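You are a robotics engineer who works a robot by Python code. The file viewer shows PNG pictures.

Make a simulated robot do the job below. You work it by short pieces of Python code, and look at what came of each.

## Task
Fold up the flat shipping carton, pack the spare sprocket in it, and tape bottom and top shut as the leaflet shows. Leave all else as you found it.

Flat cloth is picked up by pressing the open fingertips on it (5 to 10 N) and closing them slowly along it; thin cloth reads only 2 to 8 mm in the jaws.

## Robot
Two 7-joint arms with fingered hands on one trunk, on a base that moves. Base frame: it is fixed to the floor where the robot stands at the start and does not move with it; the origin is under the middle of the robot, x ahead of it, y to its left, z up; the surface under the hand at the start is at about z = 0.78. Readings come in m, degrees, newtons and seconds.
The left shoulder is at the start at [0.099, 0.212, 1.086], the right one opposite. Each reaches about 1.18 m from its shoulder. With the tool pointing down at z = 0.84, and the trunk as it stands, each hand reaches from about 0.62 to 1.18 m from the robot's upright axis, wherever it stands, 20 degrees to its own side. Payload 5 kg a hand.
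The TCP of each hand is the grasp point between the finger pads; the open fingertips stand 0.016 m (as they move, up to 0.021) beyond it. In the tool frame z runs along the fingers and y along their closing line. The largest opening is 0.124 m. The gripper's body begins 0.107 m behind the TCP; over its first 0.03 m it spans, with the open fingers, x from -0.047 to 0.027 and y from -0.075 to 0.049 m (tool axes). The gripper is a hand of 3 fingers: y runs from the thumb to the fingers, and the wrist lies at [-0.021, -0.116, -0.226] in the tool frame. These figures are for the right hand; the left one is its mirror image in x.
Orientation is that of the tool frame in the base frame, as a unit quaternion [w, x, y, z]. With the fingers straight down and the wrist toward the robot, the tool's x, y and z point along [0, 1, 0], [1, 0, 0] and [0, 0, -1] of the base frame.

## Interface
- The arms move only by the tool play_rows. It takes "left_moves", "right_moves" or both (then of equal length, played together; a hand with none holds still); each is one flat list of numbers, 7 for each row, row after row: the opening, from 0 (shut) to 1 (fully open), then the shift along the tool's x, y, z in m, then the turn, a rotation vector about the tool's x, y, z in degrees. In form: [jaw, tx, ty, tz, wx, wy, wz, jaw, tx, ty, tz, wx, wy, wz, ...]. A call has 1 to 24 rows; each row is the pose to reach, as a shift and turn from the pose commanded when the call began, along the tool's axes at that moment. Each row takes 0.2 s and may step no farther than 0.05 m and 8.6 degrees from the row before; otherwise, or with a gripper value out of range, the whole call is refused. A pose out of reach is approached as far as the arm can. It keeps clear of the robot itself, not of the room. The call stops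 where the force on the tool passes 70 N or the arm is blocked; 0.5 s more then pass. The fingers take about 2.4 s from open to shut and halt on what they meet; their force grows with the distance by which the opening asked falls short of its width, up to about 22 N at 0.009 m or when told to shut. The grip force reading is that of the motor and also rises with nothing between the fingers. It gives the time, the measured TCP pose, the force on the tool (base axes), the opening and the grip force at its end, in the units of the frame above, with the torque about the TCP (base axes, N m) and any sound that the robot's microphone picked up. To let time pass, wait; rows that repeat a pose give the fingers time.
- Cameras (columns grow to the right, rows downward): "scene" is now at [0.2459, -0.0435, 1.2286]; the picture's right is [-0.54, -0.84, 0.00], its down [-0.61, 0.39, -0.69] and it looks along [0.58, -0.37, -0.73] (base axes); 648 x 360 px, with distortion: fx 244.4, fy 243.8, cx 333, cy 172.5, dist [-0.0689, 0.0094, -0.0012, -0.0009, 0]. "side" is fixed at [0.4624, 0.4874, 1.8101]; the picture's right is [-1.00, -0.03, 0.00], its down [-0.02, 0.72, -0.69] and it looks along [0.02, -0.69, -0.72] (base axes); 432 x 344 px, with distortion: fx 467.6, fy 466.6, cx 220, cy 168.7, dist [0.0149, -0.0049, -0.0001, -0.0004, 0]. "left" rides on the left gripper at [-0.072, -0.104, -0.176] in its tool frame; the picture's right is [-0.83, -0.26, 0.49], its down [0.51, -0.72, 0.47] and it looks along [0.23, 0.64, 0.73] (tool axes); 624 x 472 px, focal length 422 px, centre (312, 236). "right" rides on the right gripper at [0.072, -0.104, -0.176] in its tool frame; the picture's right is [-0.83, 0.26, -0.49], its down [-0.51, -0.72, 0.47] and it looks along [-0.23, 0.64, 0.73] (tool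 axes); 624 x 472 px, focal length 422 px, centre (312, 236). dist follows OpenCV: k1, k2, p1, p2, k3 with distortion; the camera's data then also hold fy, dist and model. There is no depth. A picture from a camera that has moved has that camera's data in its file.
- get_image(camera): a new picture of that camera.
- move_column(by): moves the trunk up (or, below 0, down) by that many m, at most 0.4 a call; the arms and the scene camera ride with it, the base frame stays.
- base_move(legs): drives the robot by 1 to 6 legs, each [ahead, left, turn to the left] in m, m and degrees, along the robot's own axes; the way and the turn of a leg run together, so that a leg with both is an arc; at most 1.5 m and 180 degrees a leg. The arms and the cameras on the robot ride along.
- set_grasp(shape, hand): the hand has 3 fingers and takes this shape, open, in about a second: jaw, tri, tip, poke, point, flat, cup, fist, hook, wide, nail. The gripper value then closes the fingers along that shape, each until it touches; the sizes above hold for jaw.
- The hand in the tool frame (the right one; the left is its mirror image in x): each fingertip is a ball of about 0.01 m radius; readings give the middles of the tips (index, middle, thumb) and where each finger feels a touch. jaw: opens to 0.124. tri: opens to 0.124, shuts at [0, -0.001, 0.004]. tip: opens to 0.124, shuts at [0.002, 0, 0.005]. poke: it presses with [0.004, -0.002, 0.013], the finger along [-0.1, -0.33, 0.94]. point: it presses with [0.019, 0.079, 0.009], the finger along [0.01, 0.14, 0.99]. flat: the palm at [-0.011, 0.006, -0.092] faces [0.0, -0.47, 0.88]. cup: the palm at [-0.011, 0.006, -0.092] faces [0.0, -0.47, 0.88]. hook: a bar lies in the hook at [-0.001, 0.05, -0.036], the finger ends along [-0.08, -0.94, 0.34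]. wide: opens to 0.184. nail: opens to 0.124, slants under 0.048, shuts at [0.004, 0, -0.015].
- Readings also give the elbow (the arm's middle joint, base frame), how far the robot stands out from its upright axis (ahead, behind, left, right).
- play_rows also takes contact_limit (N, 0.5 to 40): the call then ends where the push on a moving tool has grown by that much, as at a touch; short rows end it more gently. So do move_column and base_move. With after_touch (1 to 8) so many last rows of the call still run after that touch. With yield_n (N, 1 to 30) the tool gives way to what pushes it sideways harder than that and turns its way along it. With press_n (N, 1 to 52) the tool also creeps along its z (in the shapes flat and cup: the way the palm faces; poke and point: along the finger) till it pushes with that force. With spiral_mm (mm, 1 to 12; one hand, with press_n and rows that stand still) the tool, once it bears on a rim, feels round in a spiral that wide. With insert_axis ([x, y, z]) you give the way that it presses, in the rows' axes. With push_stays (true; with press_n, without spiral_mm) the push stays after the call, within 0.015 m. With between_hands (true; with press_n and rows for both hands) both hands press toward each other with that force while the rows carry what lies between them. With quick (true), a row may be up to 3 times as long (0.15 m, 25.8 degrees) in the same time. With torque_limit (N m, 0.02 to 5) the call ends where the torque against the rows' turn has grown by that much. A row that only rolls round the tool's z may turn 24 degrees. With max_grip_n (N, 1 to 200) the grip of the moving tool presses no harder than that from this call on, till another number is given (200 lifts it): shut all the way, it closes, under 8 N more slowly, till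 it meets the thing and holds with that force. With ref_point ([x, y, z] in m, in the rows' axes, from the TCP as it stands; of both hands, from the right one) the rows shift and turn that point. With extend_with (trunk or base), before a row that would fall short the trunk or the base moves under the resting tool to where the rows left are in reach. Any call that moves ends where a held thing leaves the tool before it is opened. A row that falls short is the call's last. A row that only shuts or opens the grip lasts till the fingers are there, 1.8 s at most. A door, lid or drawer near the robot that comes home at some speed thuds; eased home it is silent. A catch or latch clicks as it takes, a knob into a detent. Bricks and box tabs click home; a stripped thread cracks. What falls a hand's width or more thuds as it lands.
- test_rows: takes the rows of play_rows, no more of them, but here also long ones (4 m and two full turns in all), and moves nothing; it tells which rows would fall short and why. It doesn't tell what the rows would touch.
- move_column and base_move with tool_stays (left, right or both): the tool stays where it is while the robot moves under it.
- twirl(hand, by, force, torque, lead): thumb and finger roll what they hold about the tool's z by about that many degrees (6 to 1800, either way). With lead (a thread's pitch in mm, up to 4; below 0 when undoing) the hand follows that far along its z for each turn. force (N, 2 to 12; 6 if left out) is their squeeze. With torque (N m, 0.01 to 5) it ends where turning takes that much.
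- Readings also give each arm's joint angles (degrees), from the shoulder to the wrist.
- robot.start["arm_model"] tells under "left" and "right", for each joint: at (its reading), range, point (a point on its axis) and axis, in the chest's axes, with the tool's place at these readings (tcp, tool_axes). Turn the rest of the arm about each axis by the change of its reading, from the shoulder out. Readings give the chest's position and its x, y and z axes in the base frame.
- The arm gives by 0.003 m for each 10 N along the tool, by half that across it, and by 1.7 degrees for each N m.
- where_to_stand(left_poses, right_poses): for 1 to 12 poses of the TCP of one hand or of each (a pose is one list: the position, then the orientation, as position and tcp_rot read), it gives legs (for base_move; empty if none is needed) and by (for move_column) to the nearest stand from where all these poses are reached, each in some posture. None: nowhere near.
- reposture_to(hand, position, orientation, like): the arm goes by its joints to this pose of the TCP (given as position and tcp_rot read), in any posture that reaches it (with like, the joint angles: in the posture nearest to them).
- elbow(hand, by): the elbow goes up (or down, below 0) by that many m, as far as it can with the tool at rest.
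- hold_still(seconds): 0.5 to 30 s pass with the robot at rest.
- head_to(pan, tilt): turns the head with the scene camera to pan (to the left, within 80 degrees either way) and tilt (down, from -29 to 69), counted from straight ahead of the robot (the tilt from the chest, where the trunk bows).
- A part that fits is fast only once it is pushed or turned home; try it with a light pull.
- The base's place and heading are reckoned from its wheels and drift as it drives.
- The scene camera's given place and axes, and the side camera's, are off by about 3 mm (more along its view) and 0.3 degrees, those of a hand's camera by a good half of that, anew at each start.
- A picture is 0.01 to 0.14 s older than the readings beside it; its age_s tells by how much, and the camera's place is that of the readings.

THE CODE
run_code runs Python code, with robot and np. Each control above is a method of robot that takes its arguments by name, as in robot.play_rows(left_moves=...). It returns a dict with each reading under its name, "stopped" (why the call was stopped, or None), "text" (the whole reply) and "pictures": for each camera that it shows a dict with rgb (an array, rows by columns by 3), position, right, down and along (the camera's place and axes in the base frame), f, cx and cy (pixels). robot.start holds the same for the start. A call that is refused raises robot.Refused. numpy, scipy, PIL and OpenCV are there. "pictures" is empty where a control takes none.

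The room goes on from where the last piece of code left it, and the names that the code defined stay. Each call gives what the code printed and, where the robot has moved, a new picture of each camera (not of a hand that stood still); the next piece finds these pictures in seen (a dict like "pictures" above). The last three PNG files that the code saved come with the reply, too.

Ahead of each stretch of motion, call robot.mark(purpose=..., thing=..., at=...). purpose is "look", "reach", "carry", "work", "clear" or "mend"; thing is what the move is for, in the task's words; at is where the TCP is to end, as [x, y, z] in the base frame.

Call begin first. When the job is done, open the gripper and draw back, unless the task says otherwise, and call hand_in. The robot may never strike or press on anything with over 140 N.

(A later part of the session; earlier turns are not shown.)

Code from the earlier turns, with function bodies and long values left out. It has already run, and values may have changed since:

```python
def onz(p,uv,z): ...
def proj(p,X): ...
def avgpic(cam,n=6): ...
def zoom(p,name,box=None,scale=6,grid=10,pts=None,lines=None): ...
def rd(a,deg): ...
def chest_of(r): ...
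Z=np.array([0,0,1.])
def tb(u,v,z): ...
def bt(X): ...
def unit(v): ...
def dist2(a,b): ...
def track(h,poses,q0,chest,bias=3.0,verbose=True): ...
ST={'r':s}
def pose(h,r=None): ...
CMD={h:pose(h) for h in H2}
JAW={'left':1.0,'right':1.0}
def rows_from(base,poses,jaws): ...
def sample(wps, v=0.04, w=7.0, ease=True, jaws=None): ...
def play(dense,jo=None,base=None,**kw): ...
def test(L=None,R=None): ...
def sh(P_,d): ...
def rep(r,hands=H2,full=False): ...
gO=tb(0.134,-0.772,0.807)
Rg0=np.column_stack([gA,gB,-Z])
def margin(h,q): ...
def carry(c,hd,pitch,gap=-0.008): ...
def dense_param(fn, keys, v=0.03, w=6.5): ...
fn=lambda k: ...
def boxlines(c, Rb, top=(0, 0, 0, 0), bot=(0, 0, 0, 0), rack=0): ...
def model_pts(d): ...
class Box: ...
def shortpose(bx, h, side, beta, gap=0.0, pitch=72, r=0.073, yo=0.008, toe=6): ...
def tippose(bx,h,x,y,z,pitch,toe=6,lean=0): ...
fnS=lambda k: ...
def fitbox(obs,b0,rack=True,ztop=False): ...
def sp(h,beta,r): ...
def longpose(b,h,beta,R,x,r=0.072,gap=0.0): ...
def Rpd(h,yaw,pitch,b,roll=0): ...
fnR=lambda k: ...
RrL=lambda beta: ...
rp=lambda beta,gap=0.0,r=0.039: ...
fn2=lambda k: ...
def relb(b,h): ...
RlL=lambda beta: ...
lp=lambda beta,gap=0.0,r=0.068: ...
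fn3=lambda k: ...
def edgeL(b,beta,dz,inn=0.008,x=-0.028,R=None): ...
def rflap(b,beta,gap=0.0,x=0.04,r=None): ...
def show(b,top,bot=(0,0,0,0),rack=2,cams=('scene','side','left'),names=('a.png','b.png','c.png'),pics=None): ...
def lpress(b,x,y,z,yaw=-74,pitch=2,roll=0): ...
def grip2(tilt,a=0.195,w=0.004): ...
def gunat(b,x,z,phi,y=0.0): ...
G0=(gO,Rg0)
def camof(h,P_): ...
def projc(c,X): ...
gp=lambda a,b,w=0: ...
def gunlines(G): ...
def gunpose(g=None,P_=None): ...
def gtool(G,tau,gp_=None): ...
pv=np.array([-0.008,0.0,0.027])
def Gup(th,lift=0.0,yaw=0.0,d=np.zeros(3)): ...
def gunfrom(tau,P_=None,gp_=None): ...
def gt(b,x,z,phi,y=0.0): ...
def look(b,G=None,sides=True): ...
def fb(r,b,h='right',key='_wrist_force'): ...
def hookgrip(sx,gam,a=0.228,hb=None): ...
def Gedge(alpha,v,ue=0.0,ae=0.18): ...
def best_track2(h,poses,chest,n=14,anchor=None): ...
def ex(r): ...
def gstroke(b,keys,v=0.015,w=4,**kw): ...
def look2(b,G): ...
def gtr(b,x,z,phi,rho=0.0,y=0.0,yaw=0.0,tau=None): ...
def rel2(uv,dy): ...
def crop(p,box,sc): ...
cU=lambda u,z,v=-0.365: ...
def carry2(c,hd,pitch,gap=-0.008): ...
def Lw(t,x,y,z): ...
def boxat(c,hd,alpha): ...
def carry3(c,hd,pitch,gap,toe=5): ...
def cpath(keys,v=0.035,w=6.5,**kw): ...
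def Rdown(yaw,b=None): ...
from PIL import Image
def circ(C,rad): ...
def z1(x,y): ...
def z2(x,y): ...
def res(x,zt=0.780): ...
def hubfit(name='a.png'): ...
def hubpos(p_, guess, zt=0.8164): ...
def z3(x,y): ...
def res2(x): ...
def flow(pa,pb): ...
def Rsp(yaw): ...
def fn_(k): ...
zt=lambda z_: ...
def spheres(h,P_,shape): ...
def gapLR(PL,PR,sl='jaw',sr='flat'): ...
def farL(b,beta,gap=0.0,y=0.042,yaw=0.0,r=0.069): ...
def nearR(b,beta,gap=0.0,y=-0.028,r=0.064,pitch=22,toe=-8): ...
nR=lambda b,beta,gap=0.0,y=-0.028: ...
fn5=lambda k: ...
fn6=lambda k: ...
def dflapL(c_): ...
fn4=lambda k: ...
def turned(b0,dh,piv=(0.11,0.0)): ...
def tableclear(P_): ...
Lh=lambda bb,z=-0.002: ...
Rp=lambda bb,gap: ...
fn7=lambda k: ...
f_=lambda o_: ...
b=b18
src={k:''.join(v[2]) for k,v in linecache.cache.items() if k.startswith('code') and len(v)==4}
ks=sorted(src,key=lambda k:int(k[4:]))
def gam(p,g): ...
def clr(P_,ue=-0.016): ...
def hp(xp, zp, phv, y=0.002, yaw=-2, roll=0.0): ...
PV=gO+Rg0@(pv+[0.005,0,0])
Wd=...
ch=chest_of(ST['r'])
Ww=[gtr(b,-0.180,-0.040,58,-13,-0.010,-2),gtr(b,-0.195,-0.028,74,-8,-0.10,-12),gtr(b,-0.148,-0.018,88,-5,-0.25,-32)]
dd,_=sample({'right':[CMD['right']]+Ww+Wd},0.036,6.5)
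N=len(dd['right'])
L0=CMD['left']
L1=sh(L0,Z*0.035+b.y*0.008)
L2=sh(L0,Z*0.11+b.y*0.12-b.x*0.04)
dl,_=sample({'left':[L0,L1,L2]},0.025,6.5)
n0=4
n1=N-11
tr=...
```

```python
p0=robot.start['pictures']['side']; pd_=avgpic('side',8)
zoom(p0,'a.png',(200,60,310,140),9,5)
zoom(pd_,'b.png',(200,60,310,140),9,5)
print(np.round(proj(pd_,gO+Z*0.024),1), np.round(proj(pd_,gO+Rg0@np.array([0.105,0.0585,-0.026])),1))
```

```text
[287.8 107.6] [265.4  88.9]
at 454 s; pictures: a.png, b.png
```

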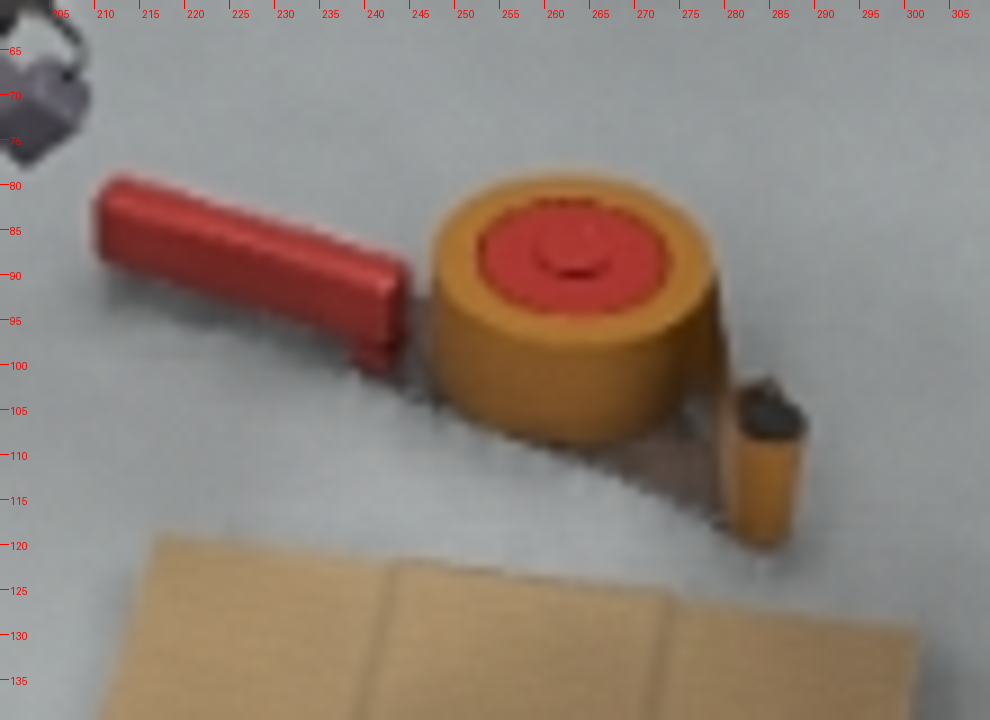

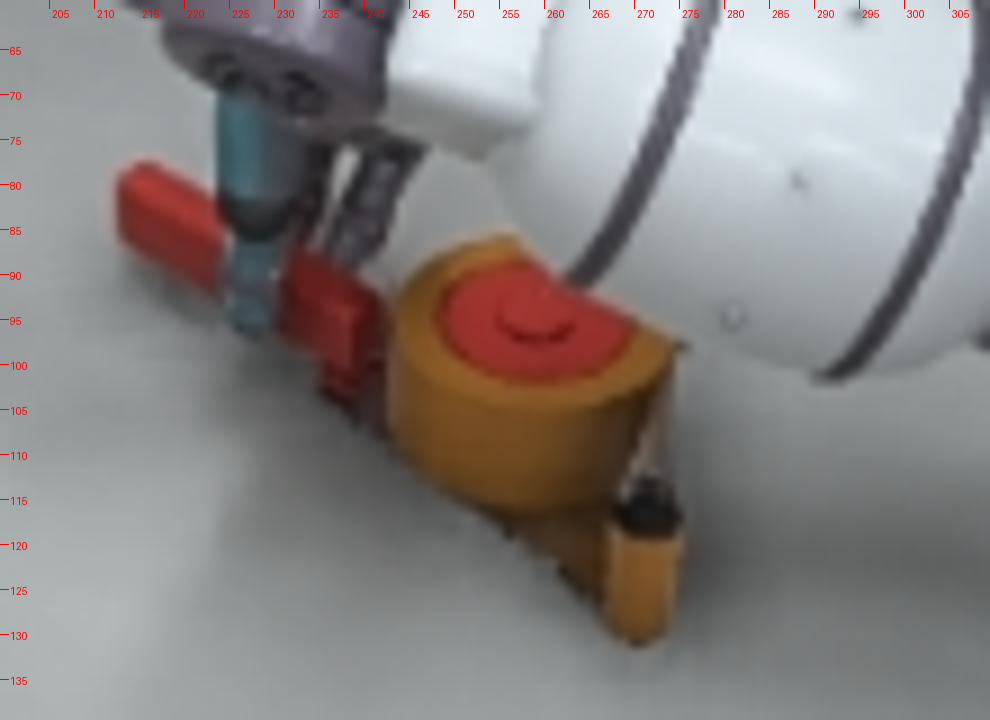

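```python
A0=[onz(p0,np.array(uv),z_) for uv,z_ in (((285.3,105.8),0.831),((263,87.3),0.836),((212,81),0.826))]
A1=[onz(pd_,np.array(uv),z_) for uv,z_ in (((271.3,116.5),0.831),((258.8,94.6),0.836),((214.3,79.5),0.826))]
for a0,a1 in zip(A0,A1): print(np.round(bt(a0),3),np.round(bt(a1),3),np.round(np.linalg.norm(a1-a0),3))
def rigid(A,B):
    A=np.array(A)[:,:2];B=np.array(B)[:,:2]; ca,cb=A.mean(0),B.mean(0); a=A-ca;c=B-cb
    an=np.arctan2((a[:,0]*c[:,1]-a[:,1]*c[:,0]).sum(),(a*c).sum()); return np.degrees(an),np.r_[ca,0],np.r_[cb,0]
an,ca,cb=rigid(A1,A0); print(an)
P0=CMD['right']; pin=P0[0]+P0[1]@np.array([0,0,0.004])
pin2=cb+rd(Z,an)@(pin-ca); print('pinch shift',np.round(bt(pin2)-bt(pin),4))
def turned(f,extra=0,lift=0.0):
    R=rd(Z,f*an+extra)@P0[1]; return (pin+f*(pin2-pin)+Z*lift-R@np.array([0,0,0.004]),R)
Wt=[turned(0.15,0.5,0.001),turned(0.4,1,0.002),turned(0.65,2,0.002),turned(0.9,2.5,0.001),turned(1,3,0)]
print(robot.test_rows(right_moves=rows_from(P0,Wt,[0]*5))['text'][:200])
o=track('right',Wt,ST['r']['right_joint angles'],chest_of(ST['r']))
```

```text
[ 0.144 -0.778  0.831] [ 0.169 -0.707  0.831] 0.075
[ 0.244 -0.838  0.836] [ 0.244 -0.794  0.836] 0.044
[ 0.427 -0.816  0.826] [ 0.423 -0.827  0.826] 0.012
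17.663431300338274
pinch shift [ 0.0029 -0.0128  0.    ]
every row is in reach
right fingertips at the last pose, as now bent (base frame): [[0.458, -0.881, 0.812], [0.434, -0.872, 0.813], [0.455, -0.841, 0.811]]
r [  65.    7.   -6.   71.  -30. -106.   94.] err 0.000 elbow [-0.13 -0.79  0.92] wrist [ 0.28 -0.7   1.03]
r [  63.    7.   -4.   74.  -31. -103.   88.] err 0.000 elbow [-0.14 -0.79  0.91] wrist [ 0.28 -0.71  1.04]
r [  62.    6.   -2.   76.  -31. -100.   83.] err 0.000 elbow [-0.15 -0.79  0.9 ] wrist [ 0.27 -0.72  1.04]
r [ 61.   6.  -1.  78. -30. -97.  78.] err 0.000 elbow [-0.16 -0.79  0.89] wrist [ 0.26 -0.73  1.03]
r [ 60.   6.   1.  79. -30. -96.  75.] err 0.000 elbow [-0.16 -0.79  0.89] wrist [ 0.25 -0.74  1.03]
at 454 s; pictures: scene, side
```

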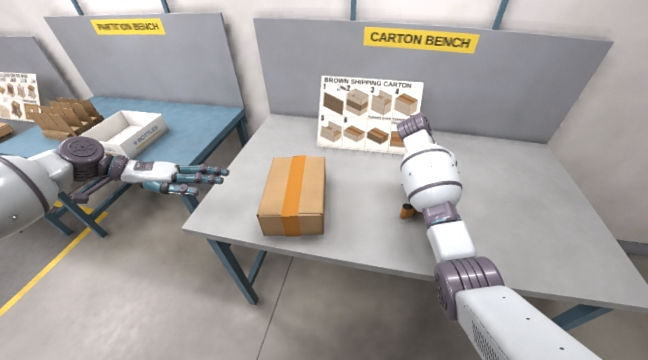

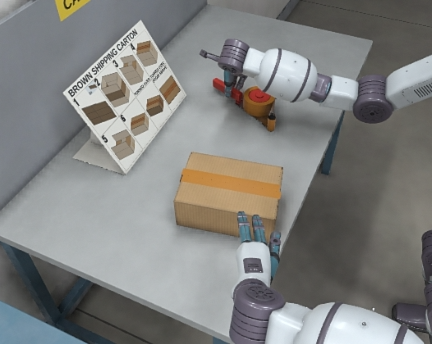

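```python
robot.mark(purpose='carry',thing='tape gun back to its place',at=[float(x) for x in Wt[-1][0]])
r=play({'right':Wt},None,{'right':P0}); rep(r,('right',)); print(r['right_fingertips'],ex(r))
pd_=avgpic('side',8); zoom(pd_,'b.png',(200,60,310,140),9,5)
```

```text
r t=455.0 p [0.4499, -0.8633, 0.816] F [0.5, 0.6, -1.1] M [0.02, 0.1, -0.1] w 0.0142 g 21.9 q [  61   14  -11   78  -19 -100   83]
   touch [array([ 0.4609, -0.874 ,  0.8117]), array([ 0.4381, -0.8651,  0.814 ]), array([ 0.453 , -0.8472,  0.8124])]
   stops so far 1, the hardest at 72 N
[[0.0085, 0.0155, 0.0042], [-0.0153, 0.0086, 0.0007], [0.0027, -0.0248, 0.0049]] [('stops so far', '1, the hardest at 72 N')]
at 455 s; pictures: scene, right, side, b.png
```

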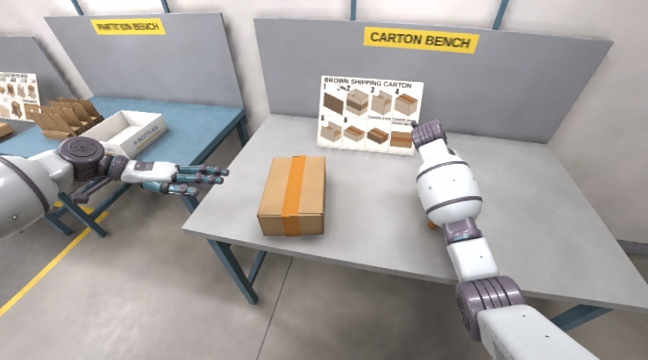

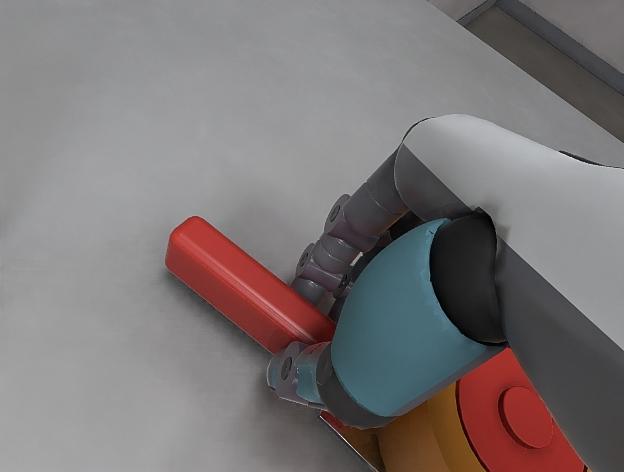

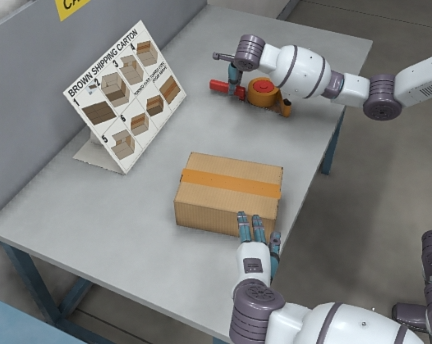

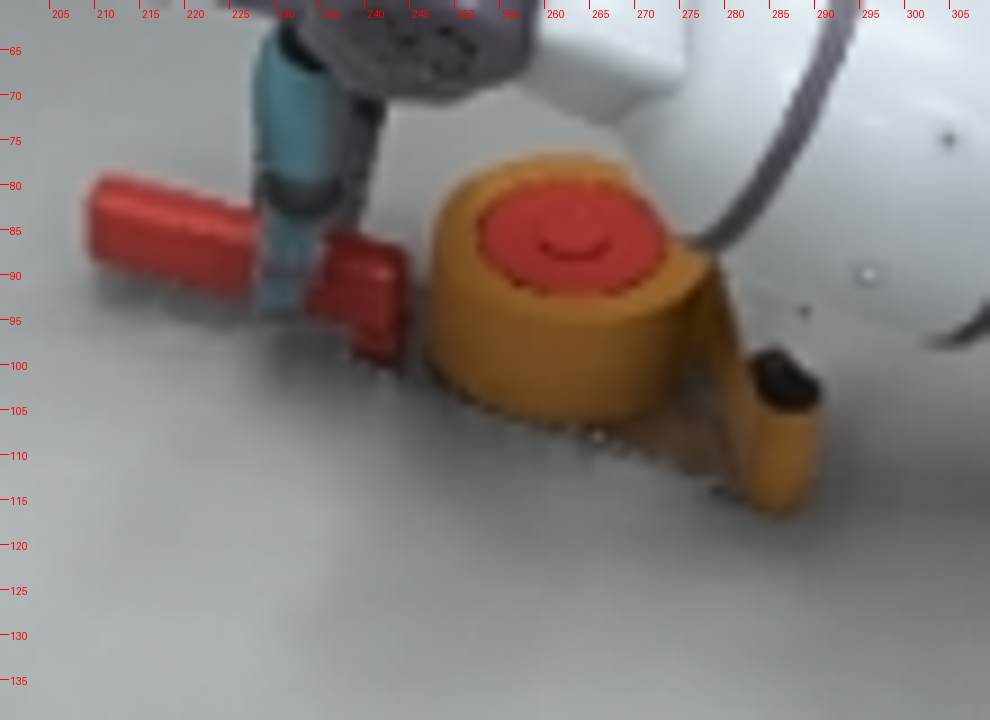

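```python
P0=CMD['right']; Ub=tb(1,0,0)-tb(0,0,0); Vb=tb(0,1,0)-tb(0,0,0)
def back(du,dz,tilt): 
    return (P0[0]-Ub*du+Z*dz,rd(Vb,-tilt)@P0[1])
Wc=[P0,sh(P0,Z*0.012),sh(P0,Z*0.045),back(0.005,0.085,3),back(0.025,0.122,8),back(0.055,0.148,14),back(0.085,0.162,19),back(0.10,0.166,21)]
jw=[0.5,0.55,0.6,0.7,0.8,0.9,1.0,1.0]
tr=robot.test_rows(right_moves=rows_from(P0,Wc,jw))['text']; print(tr[:300])
o=track('right',Wc,ST['r']['right_joint angles'],chest_of(ST['r']))
print([np.round(bt(c_),3).tolist() for c_,r_ in spheres('right',Wc[-1],'jaw')][:9])
if tr.startswith('every row'):
    robot.mark(purpose='clear',thing='tape gun',at=[float(x) for x in Wc[-1][0]])
    r=play({'right':Wc},{'right':jw},base={'right':P0}); rep(r); print(ex(r))
    pd_=avgpic('side',10); zoom(pd_,'b.png',(200,60,310,140),9,5)
    ps=avgpic('scene',10); zoom(ps,'a.png',(235,60,500,260),4,20)
    pl=avgpic('left',6); zoom(gam(pl,0.75),'c.png',(200,50,470,320),4,20)
```

```text
every row is in reach
right fingertips at the last pose, as now bent (base frame): [[0.366, -0.844, 0.984], [0.344, -0.836, 0.976], [0.365, -0.804, 0.977]]
r [ 61.  13.  -9.  78. -20. -99.  82.] err 0.000 elbow [-0.16 -0.84  0.9 ] wrist [ 0.25 -0.74  1.03]
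r [ 61.  12.  -7.  79. -22. -99.  80.] err 0.000 elbow [-0.15 -0.83  0.9 ] wrist [ 0.25 -0.74  1.05]
r [  62.   11.   -5.   81.  -24. -102.   77.] err 0.000 elbow [-0.15 -0.82  0.91] wrist [ 0.25 -0.74  1.08]
r [  62.    9.   -3.   86.  -27. -103.   74.] err 0.000 elbow [-0.15 -0.81  0.91] wrist [ 0.24 -0.74  1.11]
r [  60.    7.   -0.   94.  -31. -103.   72.] err 0.000 elbow [-0.16 -0.8   0.89] wrist [ 0.2  -0.74  1.14]
r [  56.    4.    2.  103.  -34. -101.   70.] err 0.000 elbow [-0.19 -0.79  0.87] wrist [ 0.15 -0.74  1.15]
r [ 52.   2.   3. 111. -36. -98.  69.] err 0.000 elbow [-0.22 -0.77  0.85] wrist [ 0.1  -0.74  1.15]
r [ 50.   0.   4. 114. -37. -97.  69.] err 0.000 elbow [-0.23 -0.76  0.84] wrist [ 0.08 -0.74  1.15]
[[0.187, -0.72, 1.158], [0.15, -0.735, 1.152], [0.082, -0.738, 1.153], [0.123, -0.778, 1.121], [0.162, -0.812, 1.09], [0.194, -0.857, 1.071], [0.273, -0.892, 0.989], [0.253, -0.899, 0.977], [0.229, -0.768, 0.972]]
l t=458.6 p [0.4023, -0.0471, 0.9173] F [0.3, 0.4, 0.4] M [0.01, -0.05, -0.03] w 0.0001 g 0.1 q [ 77  76 -64  93 136 -57 -79]
r t=458.6 p [0.3581, -0.8273, 0.9833] F [1.0, 0.2, -0.2] M [-0.01, 0.03, 0.0] w 0.115 g 0.0 q [  52   18   -9  114  -23 -107   85]
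   stops so far 1, the hardest at 72 N
[('stops so far', '1, the hardest at 72 N')]
at 461 s; pictures: scene, right, side, b.png, a.png, c.png
```

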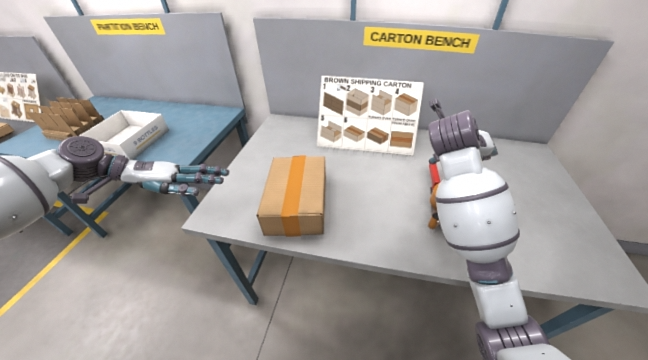

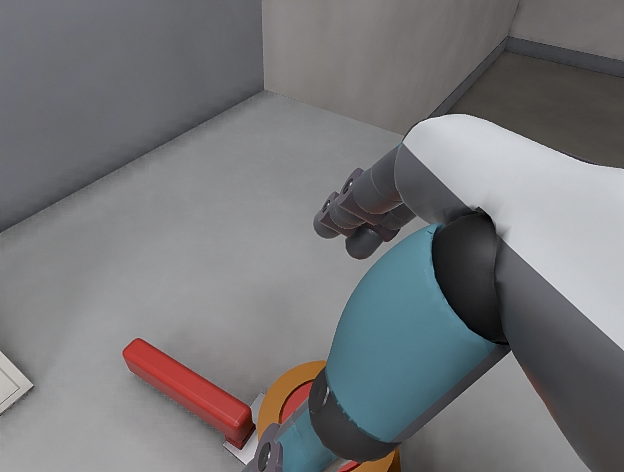

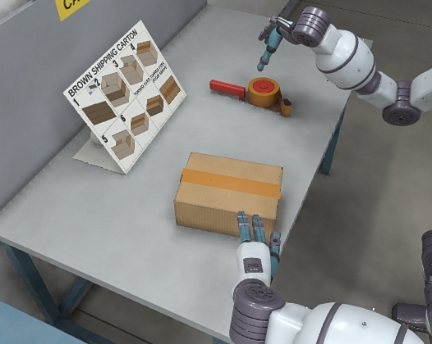

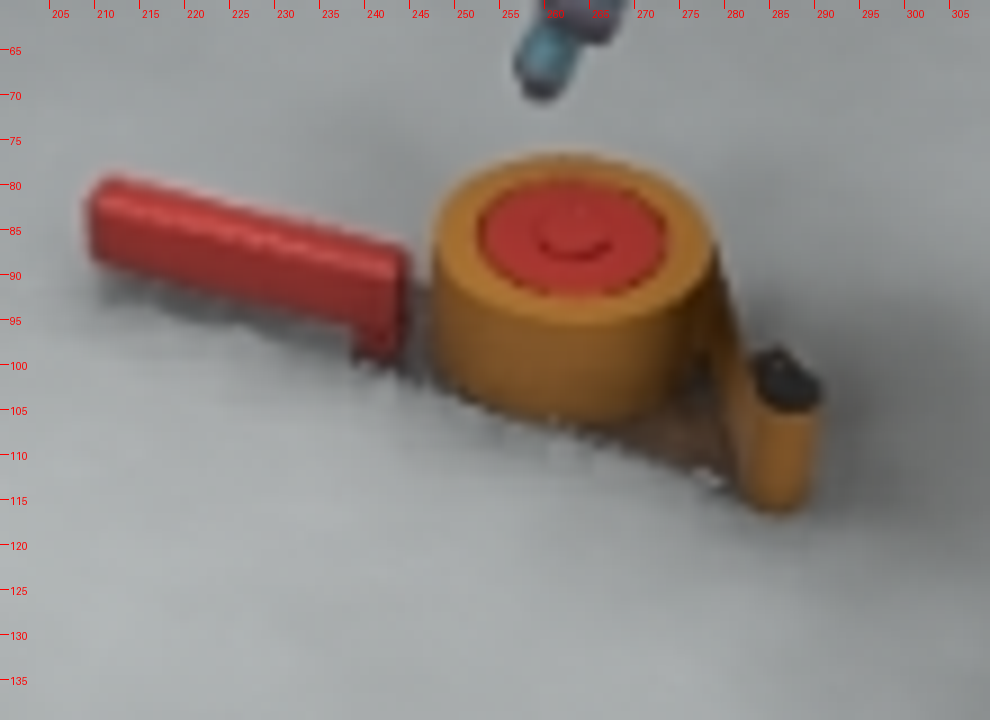

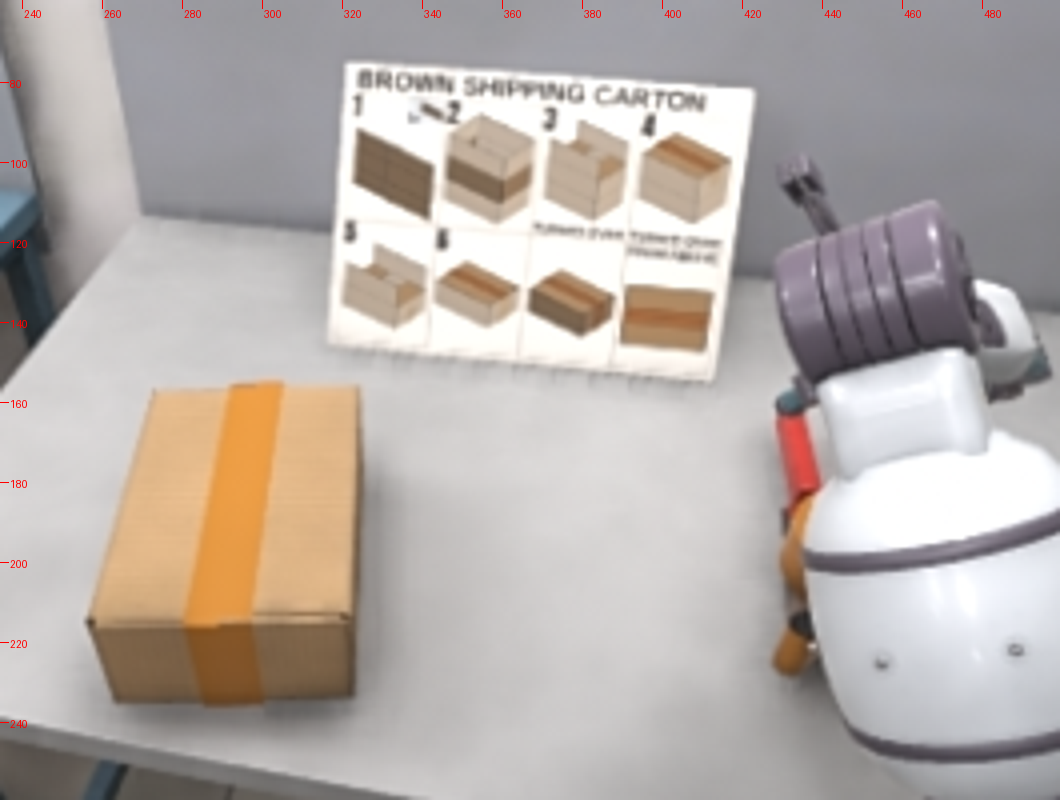

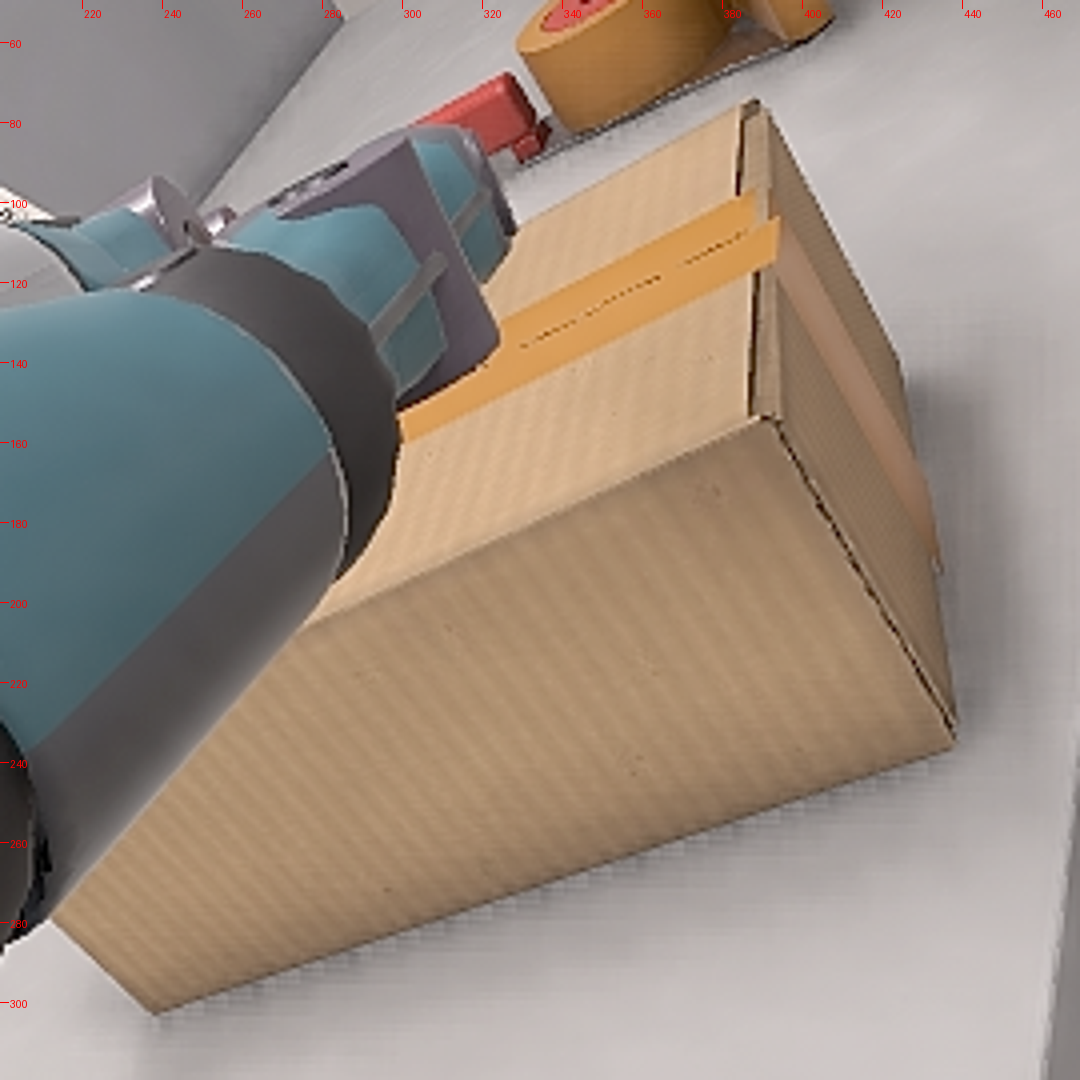

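```python
print(JAW, relb(b,'left'), ST['r'].get('left_touch'), ST['r'].get('right_touch'))
pd_=avgpic('side',10)
a=np.clip(p0['rgb'],0,255).astype(np.uint8); c=np.clip(pd_['rgb'],0,255).astype(np.uint8)
Image.fromarray(np.hstack([a,c])).resize((1728,688),Image.BICUBIC).save('a.png')
ps=avgpic('scene',16); zoom(ps,'b.png',(280,145,318,168),26,5)
A2=[onz(pd_,np.array(uv),z_) for uv,z_ in (((287,102.3),0.831),((263.1,85.3),0.836),((211.3,81),0.826))]
print([round(float(np.linalg.norm(x-y)),3) for x,y in zip(A0,A2)], rigid(A2,A0)[0])
print(np.round([bt(b.P(x,y,0))[:2] for x in (-0.133,0.133) for y in (-0.093,0.093)],3))
```

```text
{'left': 1.0, 'right': 1.0} ('tips', [[-0.0942, 0.1773, 0.1013], [-0.0608, 0.174, 0.0988]], 'touch', []) None None
[0.02, 0.012, 0.002] -4.149917028606145
[[ 0.043 -0.461]
 [ 0.012 -0.278]
 [ 0.306 -0.417]
 [ 0.275 -0.234]]
at 465 s; pictures: a.png, b.png
```

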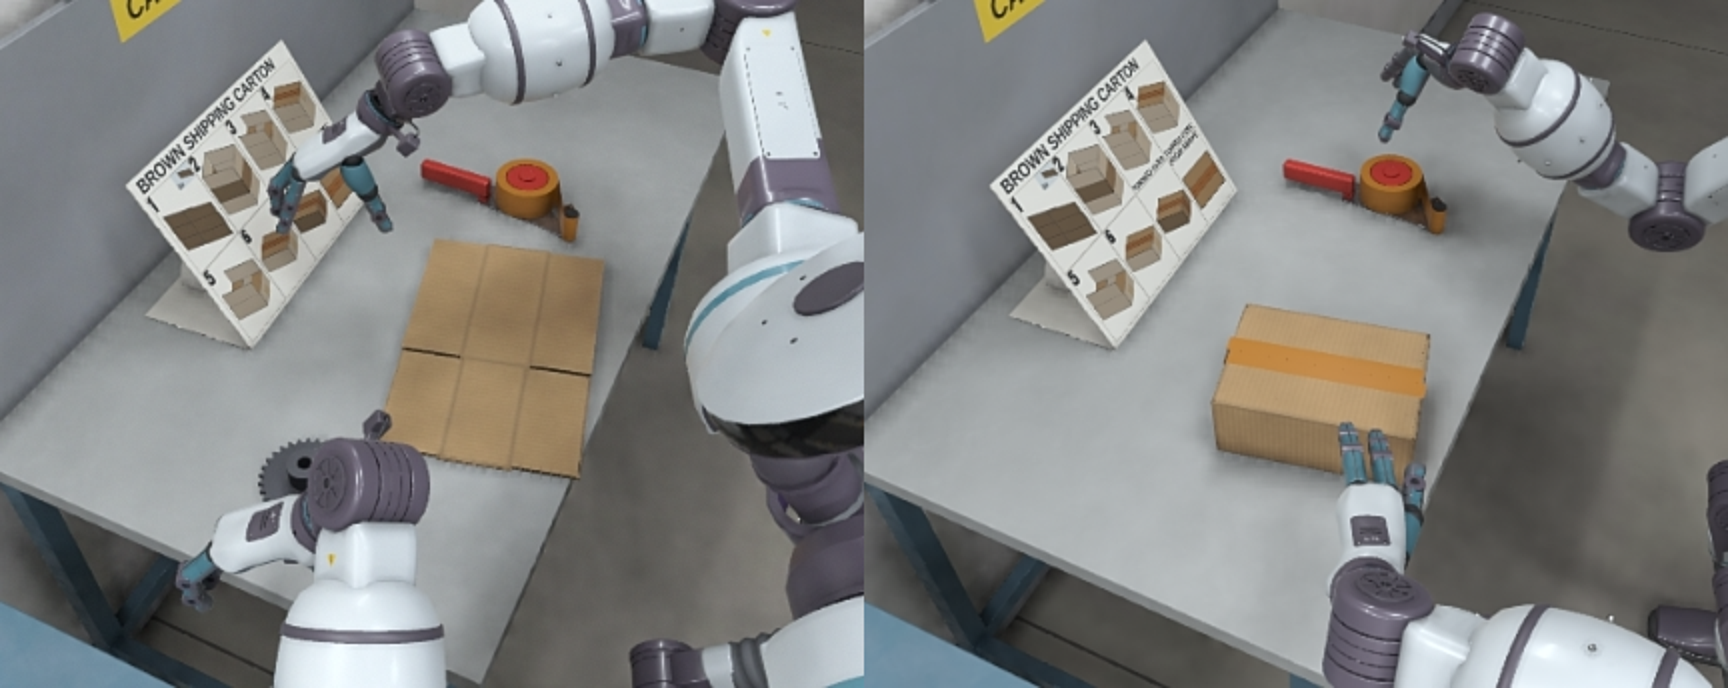

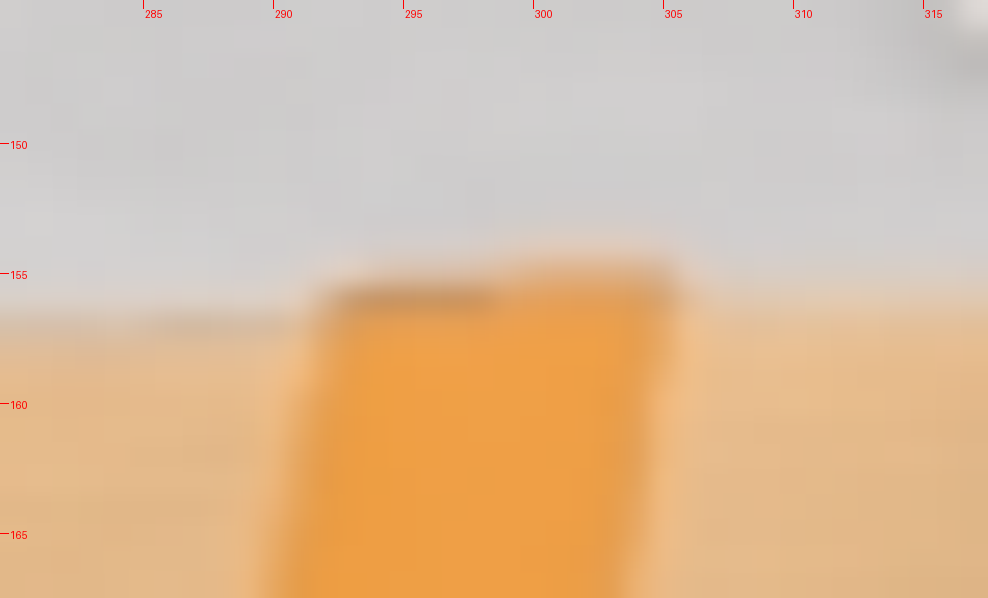

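Request:
hand_in()

```text
Handed in.
```

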